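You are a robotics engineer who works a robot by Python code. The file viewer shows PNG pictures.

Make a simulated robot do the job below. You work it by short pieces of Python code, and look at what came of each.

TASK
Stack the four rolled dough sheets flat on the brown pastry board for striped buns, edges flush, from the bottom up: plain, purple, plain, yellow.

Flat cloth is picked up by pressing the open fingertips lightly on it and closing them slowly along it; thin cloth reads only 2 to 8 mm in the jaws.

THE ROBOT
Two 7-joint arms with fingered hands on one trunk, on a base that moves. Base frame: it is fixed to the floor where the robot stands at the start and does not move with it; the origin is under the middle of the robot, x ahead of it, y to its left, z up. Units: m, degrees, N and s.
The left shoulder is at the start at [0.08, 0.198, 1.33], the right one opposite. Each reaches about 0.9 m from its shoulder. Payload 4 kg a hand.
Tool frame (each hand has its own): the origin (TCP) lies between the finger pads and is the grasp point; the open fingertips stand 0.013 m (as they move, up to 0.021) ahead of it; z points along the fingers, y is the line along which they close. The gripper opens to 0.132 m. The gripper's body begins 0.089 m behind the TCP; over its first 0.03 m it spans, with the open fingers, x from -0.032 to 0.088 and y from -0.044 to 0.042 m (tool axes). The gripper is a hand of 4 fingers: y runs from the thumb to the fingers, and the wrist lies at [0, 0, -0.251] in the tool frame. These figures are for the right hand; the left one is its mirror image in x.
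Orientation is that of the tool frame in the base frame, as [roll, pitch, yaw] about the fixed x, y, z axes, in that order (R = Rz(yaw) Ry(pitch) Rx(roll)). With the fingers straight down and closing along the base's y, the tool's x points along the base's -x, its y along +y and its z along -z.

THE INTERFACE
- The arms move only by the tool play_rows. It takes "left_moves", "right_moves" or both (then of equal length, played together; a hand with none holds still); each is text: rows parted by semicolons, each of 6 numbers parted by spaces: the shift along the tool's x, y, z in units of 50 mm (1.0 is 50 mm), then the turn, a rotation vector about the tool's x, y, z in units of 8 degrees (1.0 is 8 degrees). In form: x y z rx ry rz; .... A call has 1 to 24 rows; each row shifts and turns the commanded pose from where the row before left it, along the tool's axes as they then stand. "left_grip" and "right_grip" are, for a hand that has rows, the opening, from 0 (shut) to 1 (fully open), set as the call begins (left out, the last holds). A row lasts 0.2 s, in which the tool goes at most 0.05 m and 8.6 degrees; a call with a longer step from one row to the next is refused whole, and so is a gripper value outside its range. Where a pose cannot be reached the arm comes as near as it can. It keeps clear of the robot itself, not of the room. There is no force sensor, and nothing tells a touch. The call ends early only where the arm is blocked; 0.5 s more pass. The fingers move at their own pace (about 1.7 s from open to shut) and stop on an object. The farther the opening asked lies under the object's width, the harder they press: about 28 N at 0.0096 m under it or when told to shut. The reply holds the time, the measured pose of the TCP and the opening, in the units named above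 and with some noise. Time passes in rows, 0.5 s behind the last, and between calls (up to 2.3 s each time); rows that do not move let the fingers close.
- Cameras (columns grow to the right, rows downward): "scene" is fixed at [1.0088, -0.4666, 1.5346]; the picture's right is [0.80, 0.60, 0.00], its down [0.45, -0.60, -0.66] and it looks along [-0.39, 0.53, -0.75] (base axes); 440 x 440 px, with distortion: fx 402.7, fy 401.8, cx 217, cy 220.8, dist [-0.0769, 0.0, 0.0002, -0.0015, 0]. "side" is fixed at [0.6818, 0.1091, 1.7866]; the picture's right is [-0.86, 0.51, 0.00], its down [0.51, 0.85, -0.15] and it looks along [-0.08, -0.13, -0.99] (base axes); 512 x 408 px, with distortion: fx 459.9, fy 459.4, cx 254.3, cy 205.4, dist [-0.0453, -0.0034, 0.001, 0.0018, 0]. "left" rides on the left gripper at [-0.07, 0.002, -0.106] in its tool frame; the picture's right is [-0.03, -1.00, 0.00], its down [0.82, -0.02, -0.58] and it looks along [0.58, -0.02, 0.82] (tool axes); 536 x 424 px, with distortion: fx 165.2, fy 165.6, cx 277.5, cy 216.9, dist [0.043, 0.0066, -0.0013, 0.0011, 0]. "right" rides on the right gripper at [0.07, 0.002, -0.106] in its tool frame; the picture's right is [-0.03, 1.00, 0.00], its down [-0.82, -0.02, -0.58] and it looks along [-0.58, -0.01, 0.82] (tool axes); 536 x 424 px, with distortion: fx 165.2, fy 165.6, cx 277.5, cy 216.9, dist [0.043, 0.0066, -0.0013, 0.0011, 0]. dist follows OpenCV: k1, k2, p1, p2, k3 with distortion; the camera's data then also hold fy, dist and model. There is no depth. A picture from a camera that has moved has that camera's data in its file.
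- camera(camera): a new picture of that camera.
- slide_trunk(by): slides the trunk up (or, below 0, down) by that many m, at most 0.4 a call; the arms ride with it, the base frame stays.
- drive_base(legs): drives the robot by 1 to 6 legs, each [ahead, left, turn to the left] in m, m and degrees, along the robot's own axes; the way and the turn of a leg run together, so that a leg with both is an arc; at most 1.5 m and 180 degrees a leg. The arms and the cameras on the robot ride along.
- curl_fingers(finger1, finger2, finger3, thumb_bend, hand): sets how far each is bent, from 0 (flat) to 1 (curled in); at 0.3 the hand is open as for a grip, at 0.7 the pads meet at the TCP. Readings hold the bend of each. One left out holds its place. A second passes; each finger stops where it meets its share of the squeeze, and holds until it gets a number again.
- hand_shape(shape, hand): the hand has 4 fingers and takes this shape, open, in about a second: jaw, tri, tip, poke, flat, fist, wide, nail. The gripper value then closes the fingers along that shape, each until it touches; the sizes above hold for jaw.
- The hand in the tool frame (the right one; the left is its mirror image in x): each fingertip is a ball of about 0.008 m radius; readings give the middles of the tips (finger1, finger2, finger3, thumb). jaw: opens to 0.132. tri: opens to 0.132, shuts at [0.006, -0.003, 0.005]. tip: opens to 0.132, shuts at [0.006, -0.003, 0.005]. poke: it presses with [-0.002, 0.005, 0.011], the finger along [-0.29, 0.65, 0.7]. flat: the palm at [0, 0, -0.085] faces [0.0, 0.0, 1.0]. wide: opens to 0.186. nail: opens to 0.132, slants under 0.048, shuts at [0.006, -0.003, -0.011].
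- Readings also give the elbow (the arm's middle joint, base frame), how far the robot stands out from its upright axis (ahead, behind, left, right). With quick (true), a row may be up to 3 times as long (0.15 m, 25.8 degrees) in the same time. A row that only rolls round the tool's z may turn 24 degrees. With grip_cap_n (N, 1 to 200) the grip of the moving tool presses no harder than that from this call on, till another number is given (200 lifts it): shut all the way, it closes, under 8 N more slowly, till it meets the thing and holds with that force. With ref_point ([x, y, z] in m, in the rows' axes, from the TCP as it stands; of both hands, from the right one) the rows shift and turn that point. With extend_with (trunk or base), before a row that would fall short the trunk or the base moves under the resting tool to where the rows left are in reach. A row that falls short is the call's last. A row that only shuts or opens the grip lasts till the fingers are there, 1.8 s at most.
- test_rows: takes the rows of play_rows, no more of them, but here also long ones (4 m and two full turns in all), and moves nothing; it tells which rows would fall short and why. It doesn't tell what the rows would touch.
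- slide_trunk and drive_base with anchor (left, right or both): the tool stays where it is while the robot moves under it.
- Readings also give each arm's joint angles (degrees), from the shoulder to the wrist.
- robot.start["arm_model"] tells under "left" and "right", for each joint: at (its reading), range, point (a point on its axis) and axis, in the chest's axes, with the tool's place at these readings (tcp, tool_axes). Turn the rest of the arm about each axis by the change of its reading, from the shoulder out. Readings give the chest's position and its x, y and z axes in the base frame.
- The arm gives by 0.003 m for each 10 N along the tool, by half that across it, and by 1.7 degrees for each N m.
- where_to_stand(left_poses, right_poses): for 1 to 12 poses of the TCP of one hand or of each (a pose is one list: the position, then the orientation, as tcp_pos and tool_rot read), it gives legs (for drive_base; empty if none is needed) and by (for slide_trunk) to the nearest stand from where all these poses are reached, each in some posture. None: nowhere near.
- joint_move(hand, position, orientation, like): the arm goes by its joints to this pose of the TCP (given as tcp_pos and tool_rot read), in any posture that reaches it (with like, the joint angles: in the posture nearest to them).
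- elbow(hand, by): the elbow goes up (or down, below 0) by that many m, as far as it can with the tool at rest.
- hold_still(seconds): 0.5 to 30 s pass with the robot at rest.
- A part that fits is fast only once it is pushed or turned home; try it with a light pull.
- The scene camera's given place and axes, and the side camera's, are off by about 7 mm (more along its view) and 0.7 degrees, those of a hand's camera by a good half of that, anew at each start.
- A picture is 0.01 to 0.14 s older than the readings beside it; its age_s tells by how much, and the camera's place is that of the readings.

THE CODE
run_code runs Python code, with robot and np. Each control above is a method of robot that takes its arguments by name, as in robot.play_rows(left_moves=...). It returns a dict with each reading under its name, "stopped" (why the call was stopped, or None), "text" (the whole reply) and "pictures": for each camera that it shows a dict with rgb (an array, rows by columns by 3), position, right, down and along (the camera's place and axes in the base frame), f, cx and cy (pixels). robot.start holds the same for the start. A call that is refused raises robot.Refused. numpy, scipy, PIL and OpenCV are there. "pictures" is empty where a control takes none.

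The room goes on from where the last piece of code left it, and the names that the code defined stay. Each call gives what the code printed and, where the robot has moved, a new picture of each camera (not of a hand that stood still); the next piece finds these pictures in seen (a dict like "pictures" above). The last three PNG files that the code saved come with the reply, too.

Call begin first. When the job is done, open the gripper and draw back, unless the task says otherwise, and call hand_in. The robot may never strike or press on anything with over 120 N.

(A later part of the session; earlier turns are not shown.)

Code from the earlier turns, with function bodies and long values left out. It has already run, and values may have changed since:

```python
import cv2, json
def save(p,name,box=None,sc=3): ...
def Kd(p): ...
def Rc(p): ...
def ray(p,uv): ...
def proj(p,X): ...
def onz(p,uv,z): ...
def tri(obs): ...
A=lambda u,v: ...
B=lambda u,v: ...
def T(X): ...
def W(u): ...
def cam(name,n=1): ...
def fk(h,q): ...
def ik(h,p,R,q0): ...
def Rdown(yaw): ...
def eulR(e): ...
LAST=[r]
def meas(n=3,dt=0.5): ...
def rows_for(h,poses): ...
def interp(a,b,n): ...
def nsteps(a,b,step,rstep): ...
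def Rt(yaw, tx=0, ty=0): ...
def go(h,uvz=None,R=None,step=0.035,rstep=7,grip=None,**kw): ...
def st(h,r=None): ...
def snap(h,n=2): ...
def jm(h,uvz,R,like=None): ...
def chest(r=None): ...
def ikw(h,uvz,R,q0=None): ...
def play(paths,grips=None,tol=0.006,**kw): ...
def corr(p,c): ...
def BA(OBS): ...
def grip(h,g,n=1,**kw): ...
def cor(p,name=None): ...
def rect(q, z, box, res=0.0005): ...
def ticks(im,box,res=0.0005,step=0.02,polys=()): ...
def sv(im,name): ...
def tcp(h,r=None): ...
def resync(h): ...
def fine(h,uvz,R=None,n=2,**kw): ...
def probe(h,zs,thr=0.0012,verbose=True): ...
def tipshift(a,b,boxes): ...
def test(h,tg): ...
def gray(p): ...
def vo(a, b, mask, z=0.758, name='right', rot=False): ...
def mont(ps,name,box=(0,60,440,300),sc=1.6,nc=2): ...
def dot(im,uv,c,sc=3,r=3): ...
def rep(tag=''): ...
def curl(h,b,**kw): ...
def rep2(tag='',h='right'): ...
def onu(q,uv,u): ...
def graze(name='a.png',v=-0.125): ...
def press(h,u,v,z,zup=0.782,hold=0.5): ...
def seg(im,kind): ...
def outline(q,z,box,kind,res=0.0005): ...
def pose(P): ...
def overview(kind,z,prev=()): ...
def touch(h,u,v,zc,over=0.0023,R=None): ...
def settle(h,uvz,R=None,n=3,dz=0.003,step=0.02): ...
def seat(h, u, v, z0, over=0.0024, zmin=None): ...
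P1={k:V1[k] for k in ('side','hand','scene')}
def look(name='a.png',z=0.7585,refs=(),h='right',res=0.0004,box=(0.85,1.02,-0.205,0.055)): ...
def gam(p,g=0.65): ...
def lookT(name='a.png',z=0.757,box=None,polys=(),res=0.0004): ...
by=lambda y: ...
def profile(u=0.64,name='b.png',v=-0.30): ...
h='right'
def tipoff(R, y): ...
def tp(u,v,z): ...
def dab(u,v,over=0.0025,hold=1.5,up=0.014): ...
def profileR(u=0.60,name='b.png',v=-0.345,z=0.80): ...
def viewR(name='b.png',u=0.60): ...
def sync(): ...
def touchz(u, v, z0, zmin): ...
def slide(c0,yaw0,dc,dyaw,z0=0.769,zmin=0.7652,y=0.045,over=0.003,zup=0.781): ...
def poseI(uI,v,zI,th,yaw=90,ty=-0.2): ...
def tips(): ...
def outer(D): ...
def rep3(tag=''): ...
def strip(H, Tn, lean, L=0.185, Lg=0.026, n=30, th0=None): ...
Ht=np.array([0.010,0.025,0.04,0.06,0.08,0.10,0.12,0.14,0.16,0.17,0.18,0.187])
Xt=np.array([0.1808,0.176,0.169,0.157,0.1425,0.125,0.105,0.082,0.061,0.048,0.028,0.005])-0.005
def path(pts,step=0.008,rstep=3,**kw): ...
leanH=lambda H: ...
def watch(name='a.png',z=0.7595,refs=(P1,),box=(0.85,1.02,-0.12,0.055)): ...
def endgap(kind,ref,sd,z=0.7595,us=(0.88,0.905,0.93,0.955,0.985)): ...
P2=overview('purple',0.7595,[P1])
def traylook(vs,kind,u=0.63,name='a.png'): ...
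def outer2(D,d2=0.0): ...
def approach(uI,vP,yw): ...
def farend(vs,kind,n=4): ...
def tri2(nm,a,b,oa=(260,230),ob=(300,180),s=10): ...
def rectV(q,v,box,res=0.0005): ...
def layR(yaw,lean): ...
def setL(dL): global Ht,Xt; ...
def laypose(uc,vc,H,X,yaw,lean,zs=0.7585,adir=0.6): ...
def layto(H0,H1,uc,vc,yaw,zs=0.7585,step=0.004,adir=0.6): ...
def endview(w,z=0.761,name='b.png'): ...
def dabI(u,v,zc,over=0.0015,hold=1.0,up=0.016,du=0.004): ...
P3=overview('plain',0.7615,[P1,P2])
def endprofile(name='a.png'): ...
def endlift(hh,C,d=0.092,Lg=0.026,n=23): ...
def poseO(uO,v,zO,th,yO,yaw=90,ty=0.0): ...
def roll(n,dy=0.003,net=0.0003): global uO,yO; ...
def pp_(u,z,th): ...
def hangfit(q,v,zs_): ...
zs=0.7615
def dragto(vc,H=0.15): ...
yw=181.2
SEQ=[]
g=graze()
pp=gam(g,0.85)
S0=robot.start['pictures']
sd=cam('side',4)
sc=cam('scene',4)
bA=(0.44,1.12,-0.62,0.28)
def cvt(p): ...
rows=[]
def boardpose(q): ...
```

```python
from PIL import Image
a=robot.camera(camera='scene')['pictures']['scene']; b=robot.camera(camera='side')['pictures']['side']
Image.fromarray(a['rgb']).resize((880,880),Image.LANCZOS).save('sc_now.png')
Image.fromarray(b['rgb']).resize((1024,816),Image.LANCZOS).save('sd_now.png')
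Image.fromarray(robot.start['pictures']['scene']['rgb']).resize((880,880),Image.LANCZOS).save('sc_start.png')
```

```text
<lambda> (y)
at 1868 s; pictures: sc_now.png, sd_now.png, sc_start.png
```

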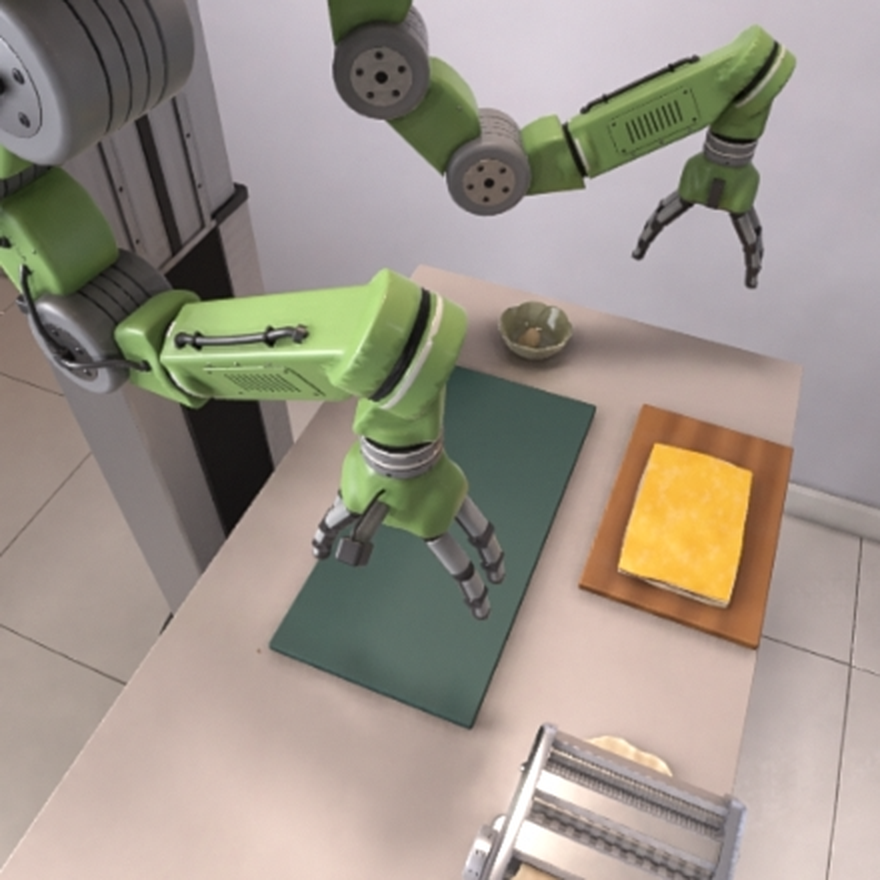

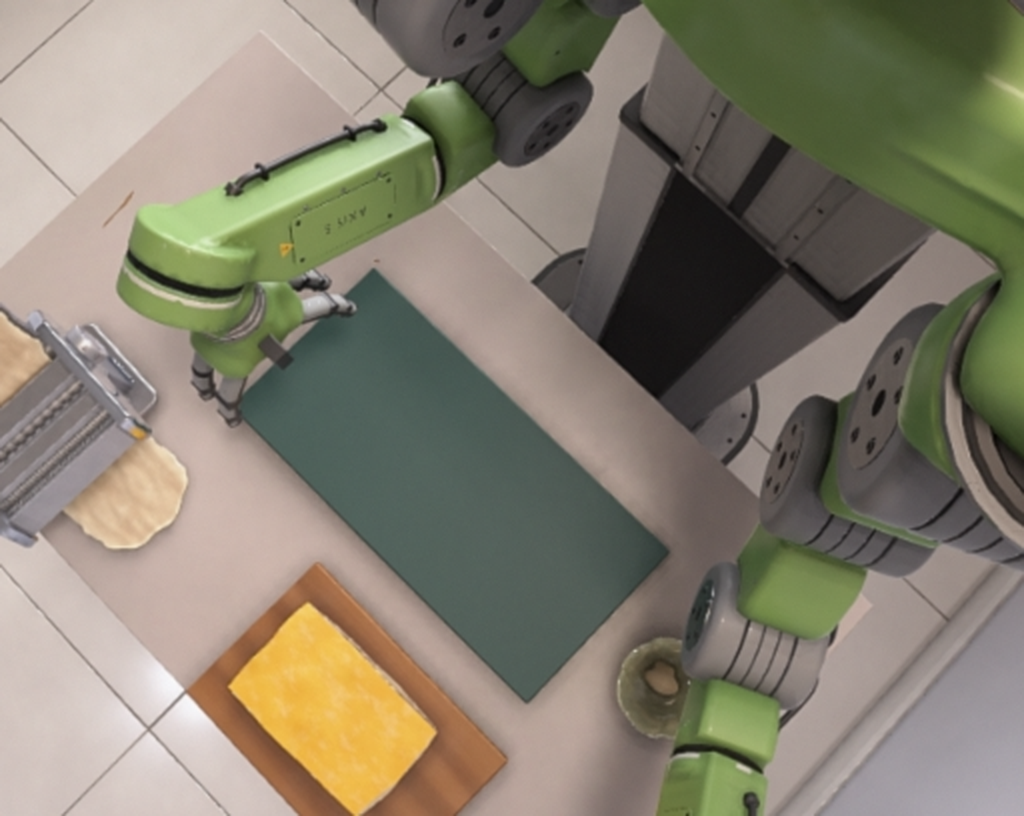

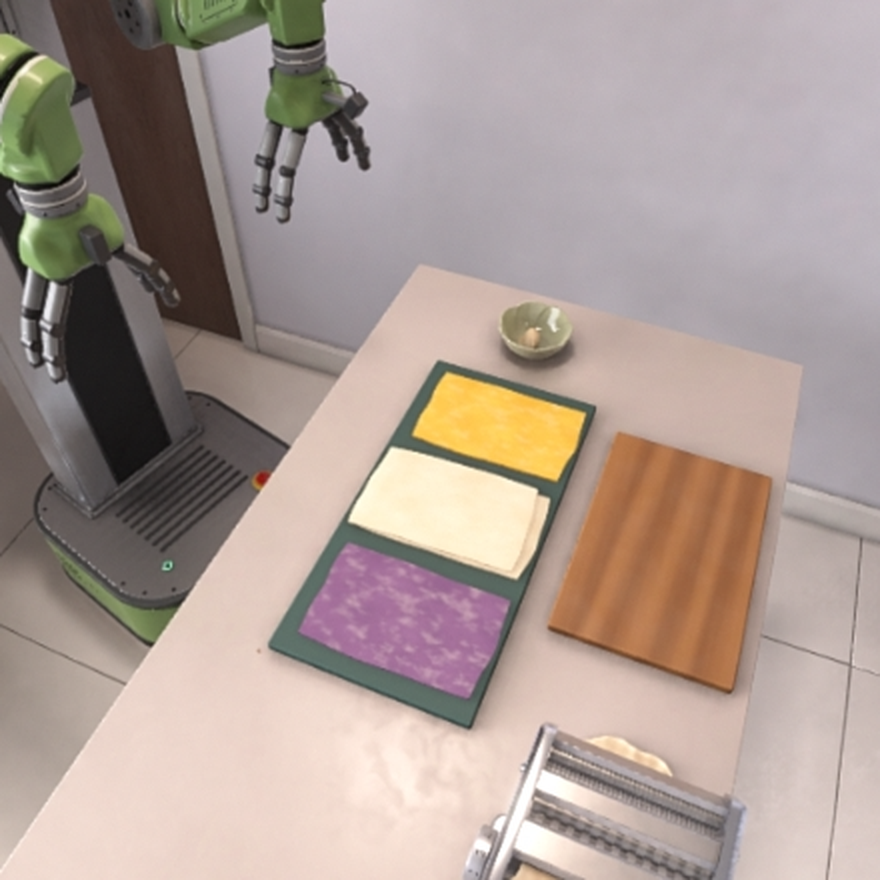

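```python
sync()
r=robot.hold_still(seconds=0.5);LAST[0]=r
print(T(np.array(r['left_tcp_pos'])),r['left_tool_rot'])
print(np.round(eulR(r['left_tool_rot']),2));print(np.round(Rt(-90),2))
sc0=cam('scene',3);print(boardpose(cor(sc0,'scene')))
sd0=cam('side',3)
test('left',[([0.94,0.135,0.85],Rt(-90)),([0.94,0.135,0.757],Rt(-90)),([0.94,0.075,0.757],Rt(-90))])
```

```text
chest [ 0.3962 -0.1367  1.3279] elbow [ 0.4092 -0.3261  1.0817]
right t 1869.5 uvz [ 0.7008 -0.3584  0.9313] err mm [ 0.1 -0.   0. ] rot err [-0. -0. -0.] w 0.1317 q [  6. -56.  70. 102. 113. 156. -73.]
[0.8526 0.2349 0.8925] [180.0, 0.2, -75.4]
[[ 0.25 -0.97 -0.  ]
 [-0.97 -0.25  0.  ]
 [-0.    0.   -1.  ]]
[[-0.25  0.97  0.  ]
 [ 0.97  0.25  0.  ]
 [ 0.    0.   -1.  ]]
((938.518310546875, -68.40788269042969), (301.2431640625, 196.26637268066406), 89.03713989257812)
every row is in reach
left fingertips at the last pose, as now bent (base frame): [[0.967, 0.309, 0.752], [0.958, 0.344, 0.752], [0.815, 0.307, 0.752], [0.824, 0.273, 0.752]]
at 1870 s; pictures: scene, side
```

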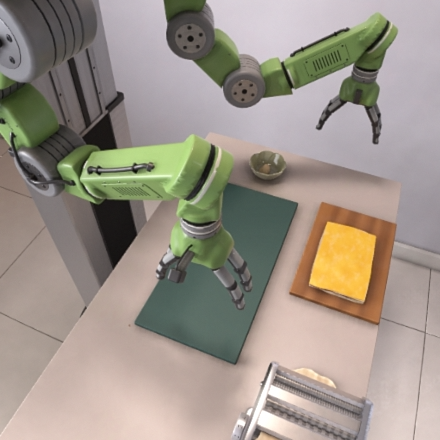

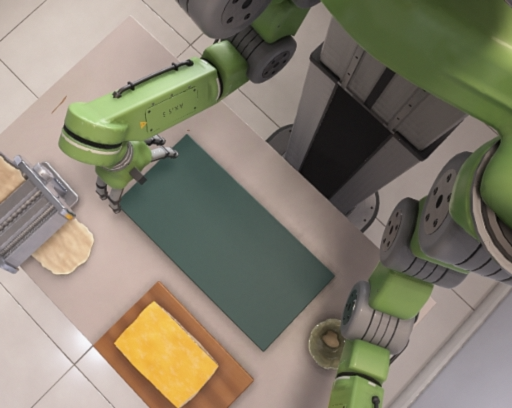

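```python
test('left',[([0.94,0.14,0.85],Rt(90)),([0.94,0.14,0.757],Rt(90)),([0.94,0.075,0.757],Rt(90))])
go('left',[0.94,0.14,0.87],Rt(90),grip=0.75)
go('left',[0.94,0.14,0.795],Rt(90),step=0.015)
HL=snap('left',3);st('left')
def tipsL():
    r=LAST[0];R=eulR(r['left_tool_rot']);return np.array([T(np.array(r['left_tcp_pos'])+R@np.array(f)) for f in r['left_fingertips']])
print(np.round(tipsL(),4))
bb=(0.80,1.08,-0.05,0.18)
sv(ticks(rect(HL,0.7555,bb),bb),'l.png')
Image.fromarray(np.uint8(HL['rgb'])).resize((1072,848),Image.LANCZOS).save('lraw.png')
```

```text
every row is in reach
left fingertips at the last pose, as now bent (base frame): [[0.815, 0.307, 0.752], [0.824, 0.273, 0.752], [0.967, 0.309, 0.752], [0.958, 0.344, 0.752]]
left t 1873.8 uvz [0.941 0.14  0.796] err mm [1. 0. 1.] rot err [-0.  -0.2 -0.1] w 0.0963 q [ 10.  21.   3.  76. 136. 124. -53.]
[[0.8847 0.158  0.7908]
 [0.884  0.1216 0.7915]
 [0.998  0.1221 0.7906]
 [0.9986 0.1589 0.7911]]
at 1874 s; pictures: scene, left, side, l.png, lraw.png
```

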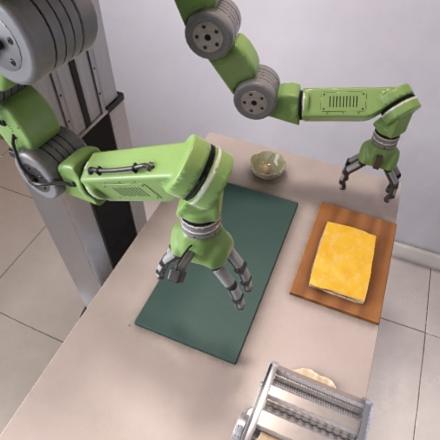

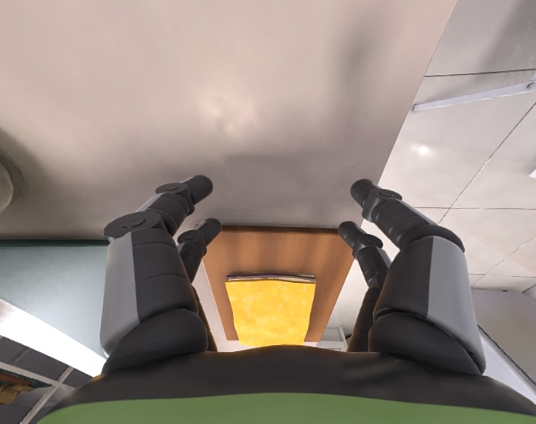

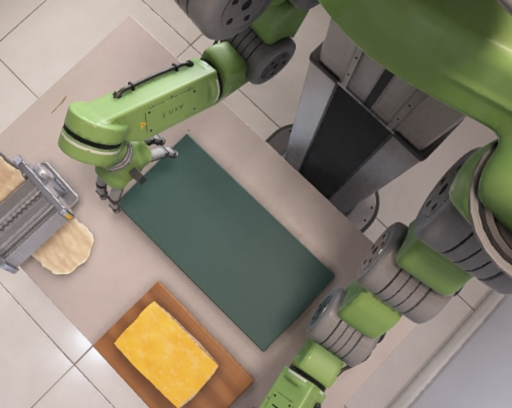

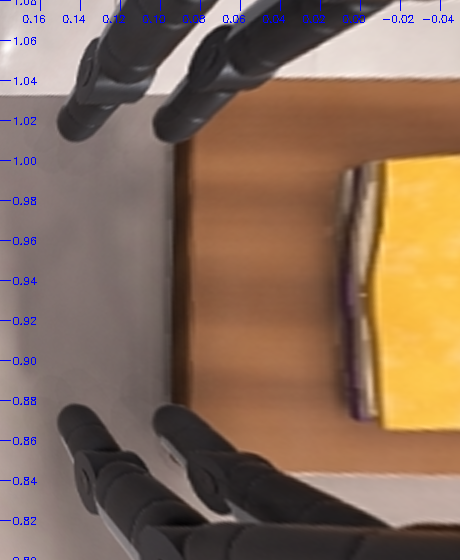

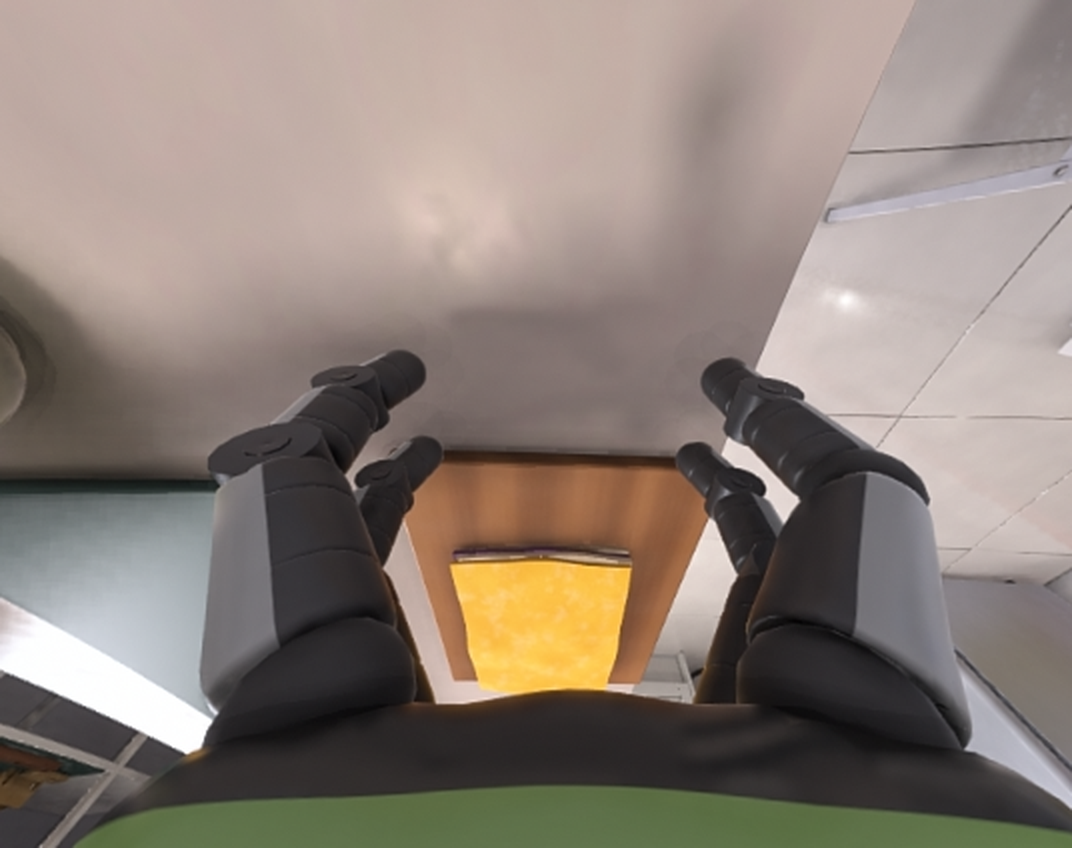

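```python
go('left',[0.939,0.13,0.77],Rt(90),step=0.008)
go('left',[0.939,0.125,0.7565],Rt(90),step=0.004)
LAST[0]=robot.hold_still(seconds=0.5);st('left');print(np.round(tipsL(),4))
go('left',[0.939,0.113,0.7565],Rt(90),step=0.003)
H1=snap('left',2);st('left');print(np.round(tipsL(),4));print(boardpose(cor(cam('scene',2),'scene')))
go('left',[0.939,0.106,0.7565],Rt(90),step=0.001)
H2=snap('left',2);st('left');print(np.round(tipsL(),4));print(boardpose(cor(cam('scene',2),'scene')))
sv(np.hstack([ticks(rect(H,0.7555,bb),bb) for H in (H1,H2)]),'l.png')
```

```text
left t 1876.7 uvz [0.94   0.1271 0.7561] err mm [ 1.   2.1 -0.4] rot err [-0.  -0.2 -0.1] w 0.0963 q [  8.  22.  -1.  72. 142. 114. -46.]
[[0.8836 0.145  0.7509]
 [0.8829 0.1086 0.7516]
 [0.9969 0.1091 0.7507]
 [0.9975 0.1459 0.7512]]
left t 1878.8 uvz [0.9391 0.1131 0.7577] err mm [0.1 0.1 1.2] rot err [-0.  -0.2 -0.1] w 0.0963 q [  6.  22.  -0.  72. 142. 114. -44.]
[[0.8828 0.131  0.7525]
 [0.8821 0.0946 0.7532]
 [0.9961 0.0951 0.7523]
 [0.9967 0.1319 0.7528]]
((938.424560546875, -68.98747253417969), (300.38665771484375, 196.0448760986328), 89.33380126953125)
left t 1881.7 uvz [0.9381 0.1064 0.7583] err mm [-0.9  0.4  1.8] rot err [-0.  -0.2 -0. ] w 0.0986 q [  6.  22.  -0.  72. 142. 114. -44.]
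[[0.8818 0.1244 0.7531]
 [0.8802 0.0879 0.7537]
 [0.995  0.0883 0.7529]
 [0.9957 0.1251 0.7534]]
((938.146728515625, -73.56758117675781), (299.6618957519531, 196.30447387695312), 89.52452850341797)
at 1882 s; pictures: scene, left, side, l.png
```

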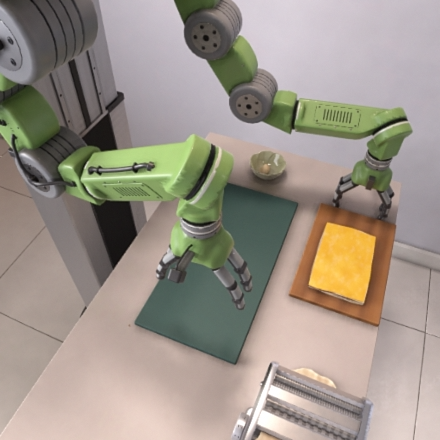

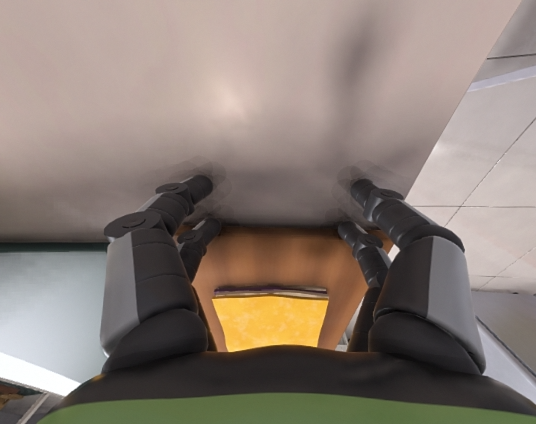

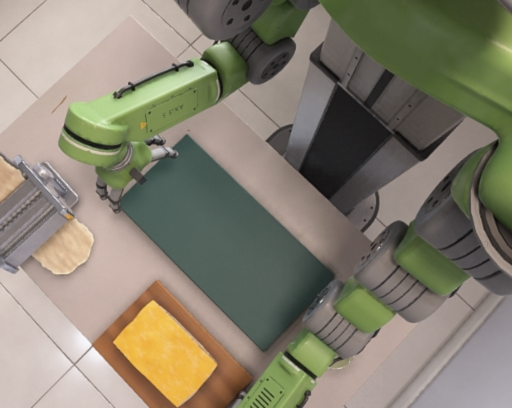

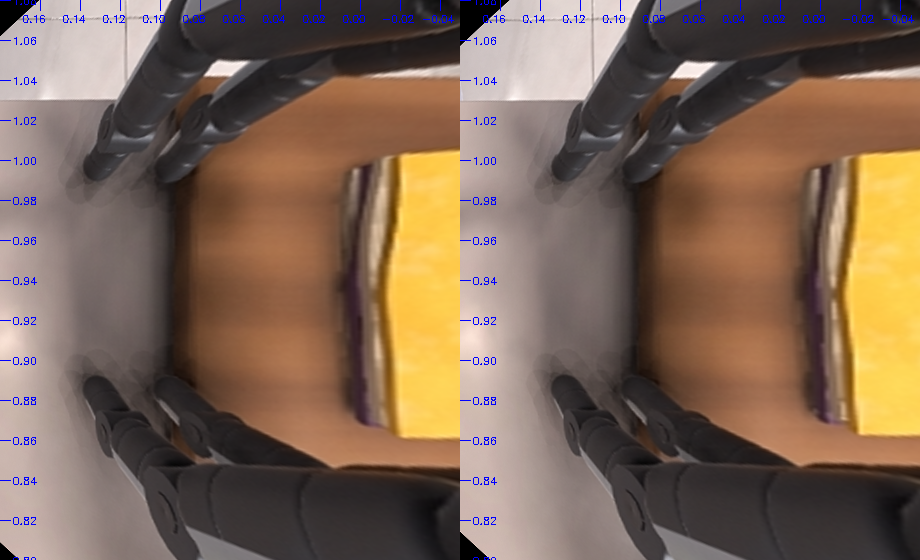

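```python
go('left',[0.936,0.093,0.7555],Rt(90),step=0.001)
LAST[0]=robot.hold_still(seconds=0.5);st('left');print(np.round(tipsL(),4));print(boardpose(cor(cam('scene',2),'scene')))
go('left',[0.933,0.080,0.7555],Rt(90),step=0.001)
LAST[0]=robot.hold_still(seconds=0.5);st('left');print(np.round(tipsL(),4));print(boardpose(cor(cam('scene',2),'scene')))
go('left',[0.933,0.092,0.758],Rt(90),step=0.003)
H3=snap('left',3)
go('left',[0.933,0.10,0.80],Rt(90),step=0.01)
H4=snap('left',3)
go('left',[0.87,0.22,0.92],Rt(90),grip=1.0)
sc1=cam('scene',3);print(boardpose(cor(sc1,'scene')))
Image.fromarray(np.uint8(H3['rgb'][200:370,170:380])).resize((1050,850),Image.LANCZOS).save('lraw.png')
Image.fromarray(np.uint8(sc1['rgb'][180:360,260:420])).resize((800,900),Image.LANCZOS).save('sc1.png')
```

```text
left t 1885.5 uvz [0.9374 0.0948 0.7561] err mm [1.4 1.8 0.6] rot err [-0.1 -0.2 -0.2] w 0.0986 q [  4.  21.  -0.  73. 142. 115. -42.]
[[0.881  0.1126 0.751 ]
 [0.8808 0.0769 0.7509]
 [0.9955 0.0769 0.751 ]
 [0.9949 0.1137 0.7511]]
((937.5, -85.00003051757812), (194.99996948242188, 299.99993896484375), 0.0)
left t 1889.3 uvz [0.9337 0.0828 0.7551] err mm [ 0.7  2.8 -0.4] rot err [-0.  -0.2 -0.2] w 0.0998 q [  3.  20.   0.  74. 142. 115. -41.]
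[[0.8773 0.1006 0.7499]
 [0.876  0.0651 0.7489]
 [0.9904 0.0648 0.7488]
 [0.9912 0.1017 0.7502]]
((936.0, -97.50003051757812), (195.99996948242188, 298.99993896484375), 0.0)
((936.0, -97.00003051757812), (195.99996948242188, 299.99993896484375), 0.0)
at 1896 s; pictures: scene, left, side, lraw.png, sc1.png
```

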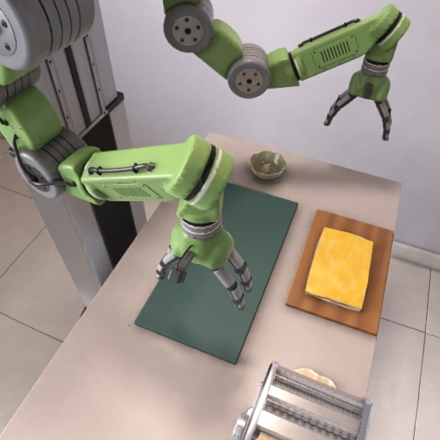

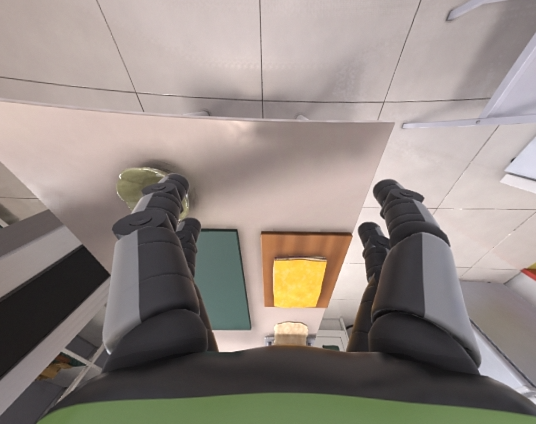

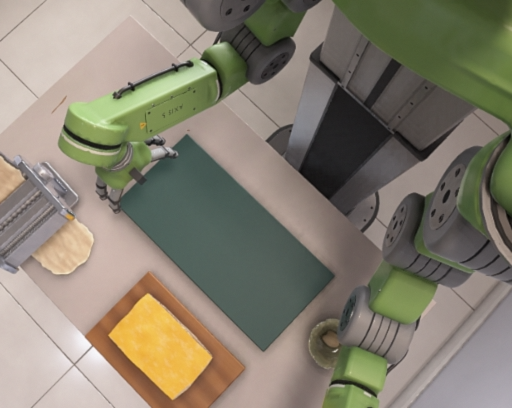

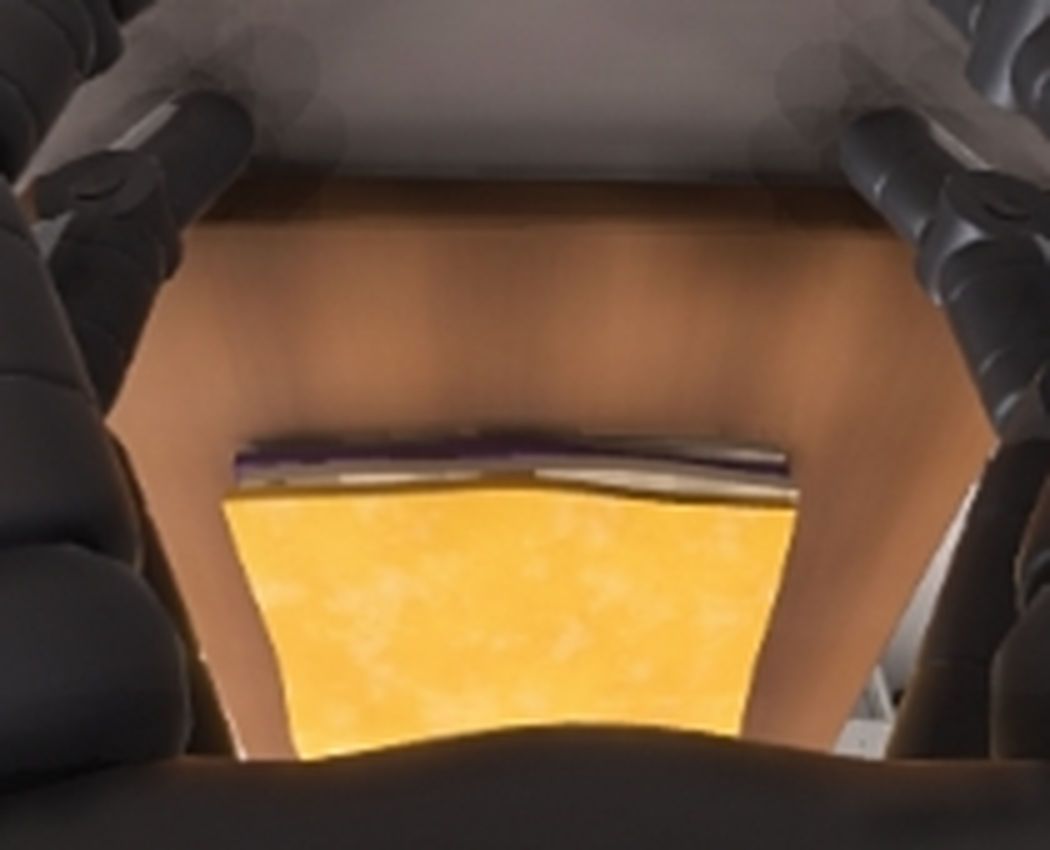

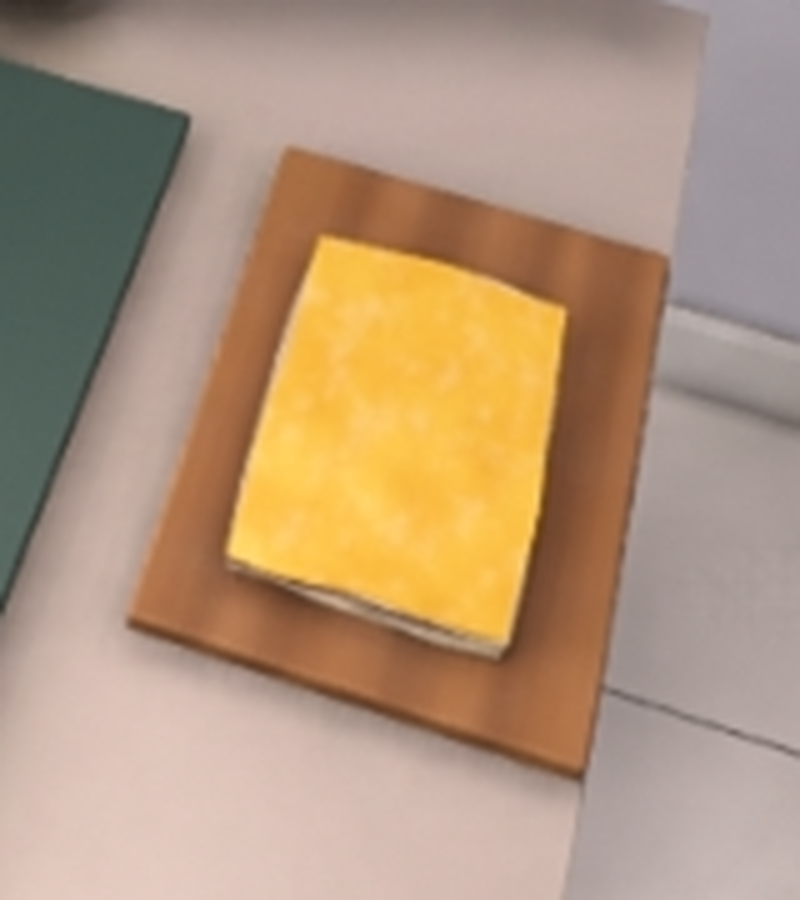

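```python
a=cam('side',4);r=robot.hold_still(seconds=6);LAST[0]=r;b=cam('side',4);c=cam('scene',4)
st('left');st('right')
print(boardpose(cor(c,'scene')))
bb2=(0.80,1.08,-0.29,0.09)
sv(np.hstack([ticks(rect(cor(q,'side'),0.7645,bb2),bb2) for q in (a,b)]),'l.png')
print(np.abs(a['rgb']-b['rgb'])[260:408,80:250].mean())
```

```text
left t 1901.9 uvz [0.8715 0.2213 0.921 ] err mm [1.5 1.3 1. ] rot err [ 0.   0.1 -0. ] w 0.1312 q [ 22.   3.  34.  81. 108. 161. -94.]
right t 1901.9 uvz [ 0.7008 -0.3584  0.9312] err mm [ 0.1 -0.  -0.1] rot err [-0. -0. -0.] w 0.1317 q [  6. -50.  60. 106. 112. 158. -74.]
((935.9998779296875, -97.00003051757812), (299.99993896484375, 195.99996948242188), 90.0)
0.8460883677795442
at 1902 s; pictures: scene, side, l.png
```

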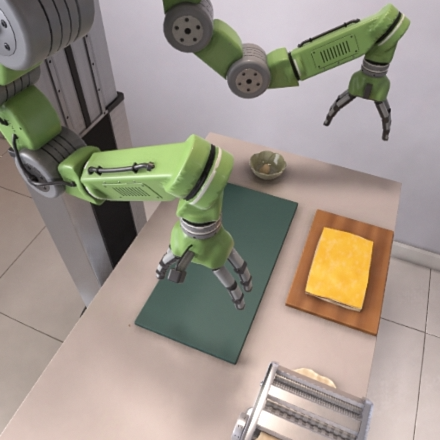

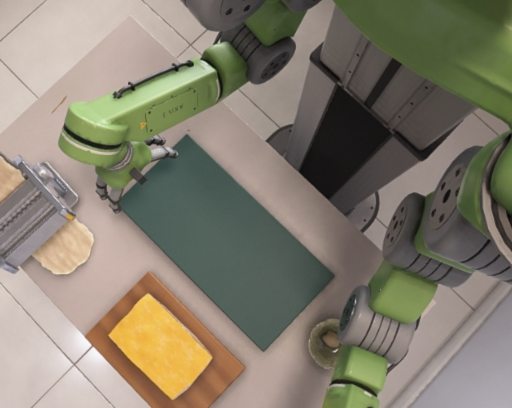

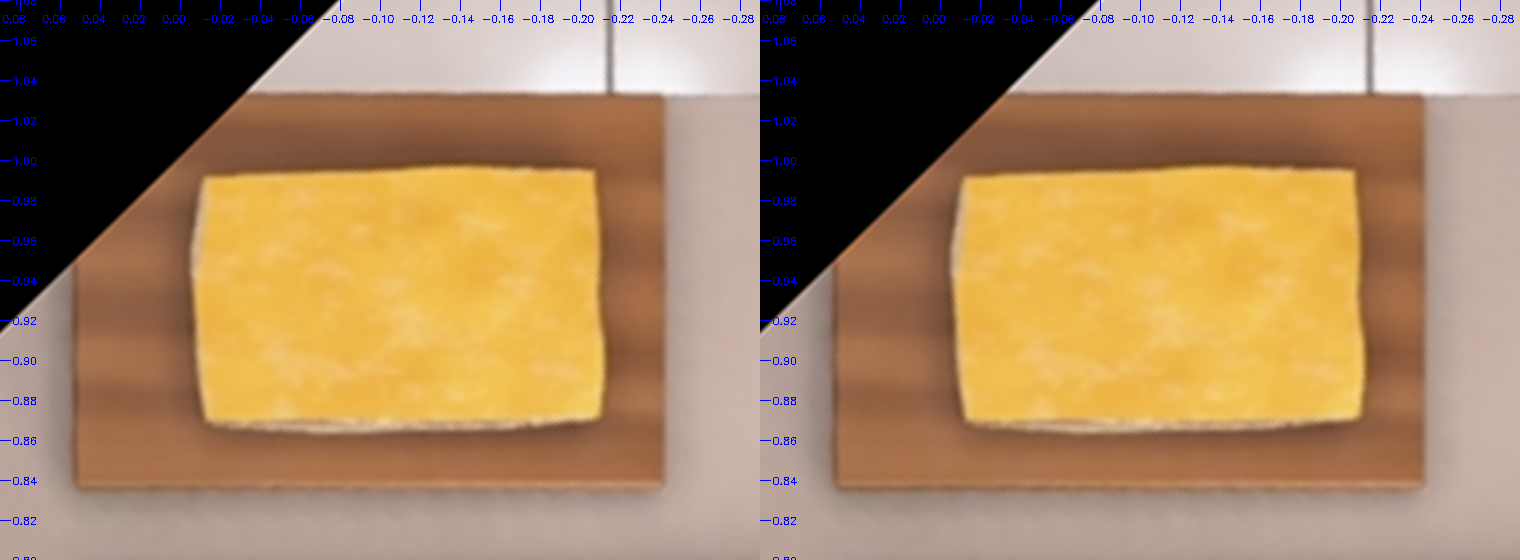

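Request:
hand_in()

```text
Handed in.
```

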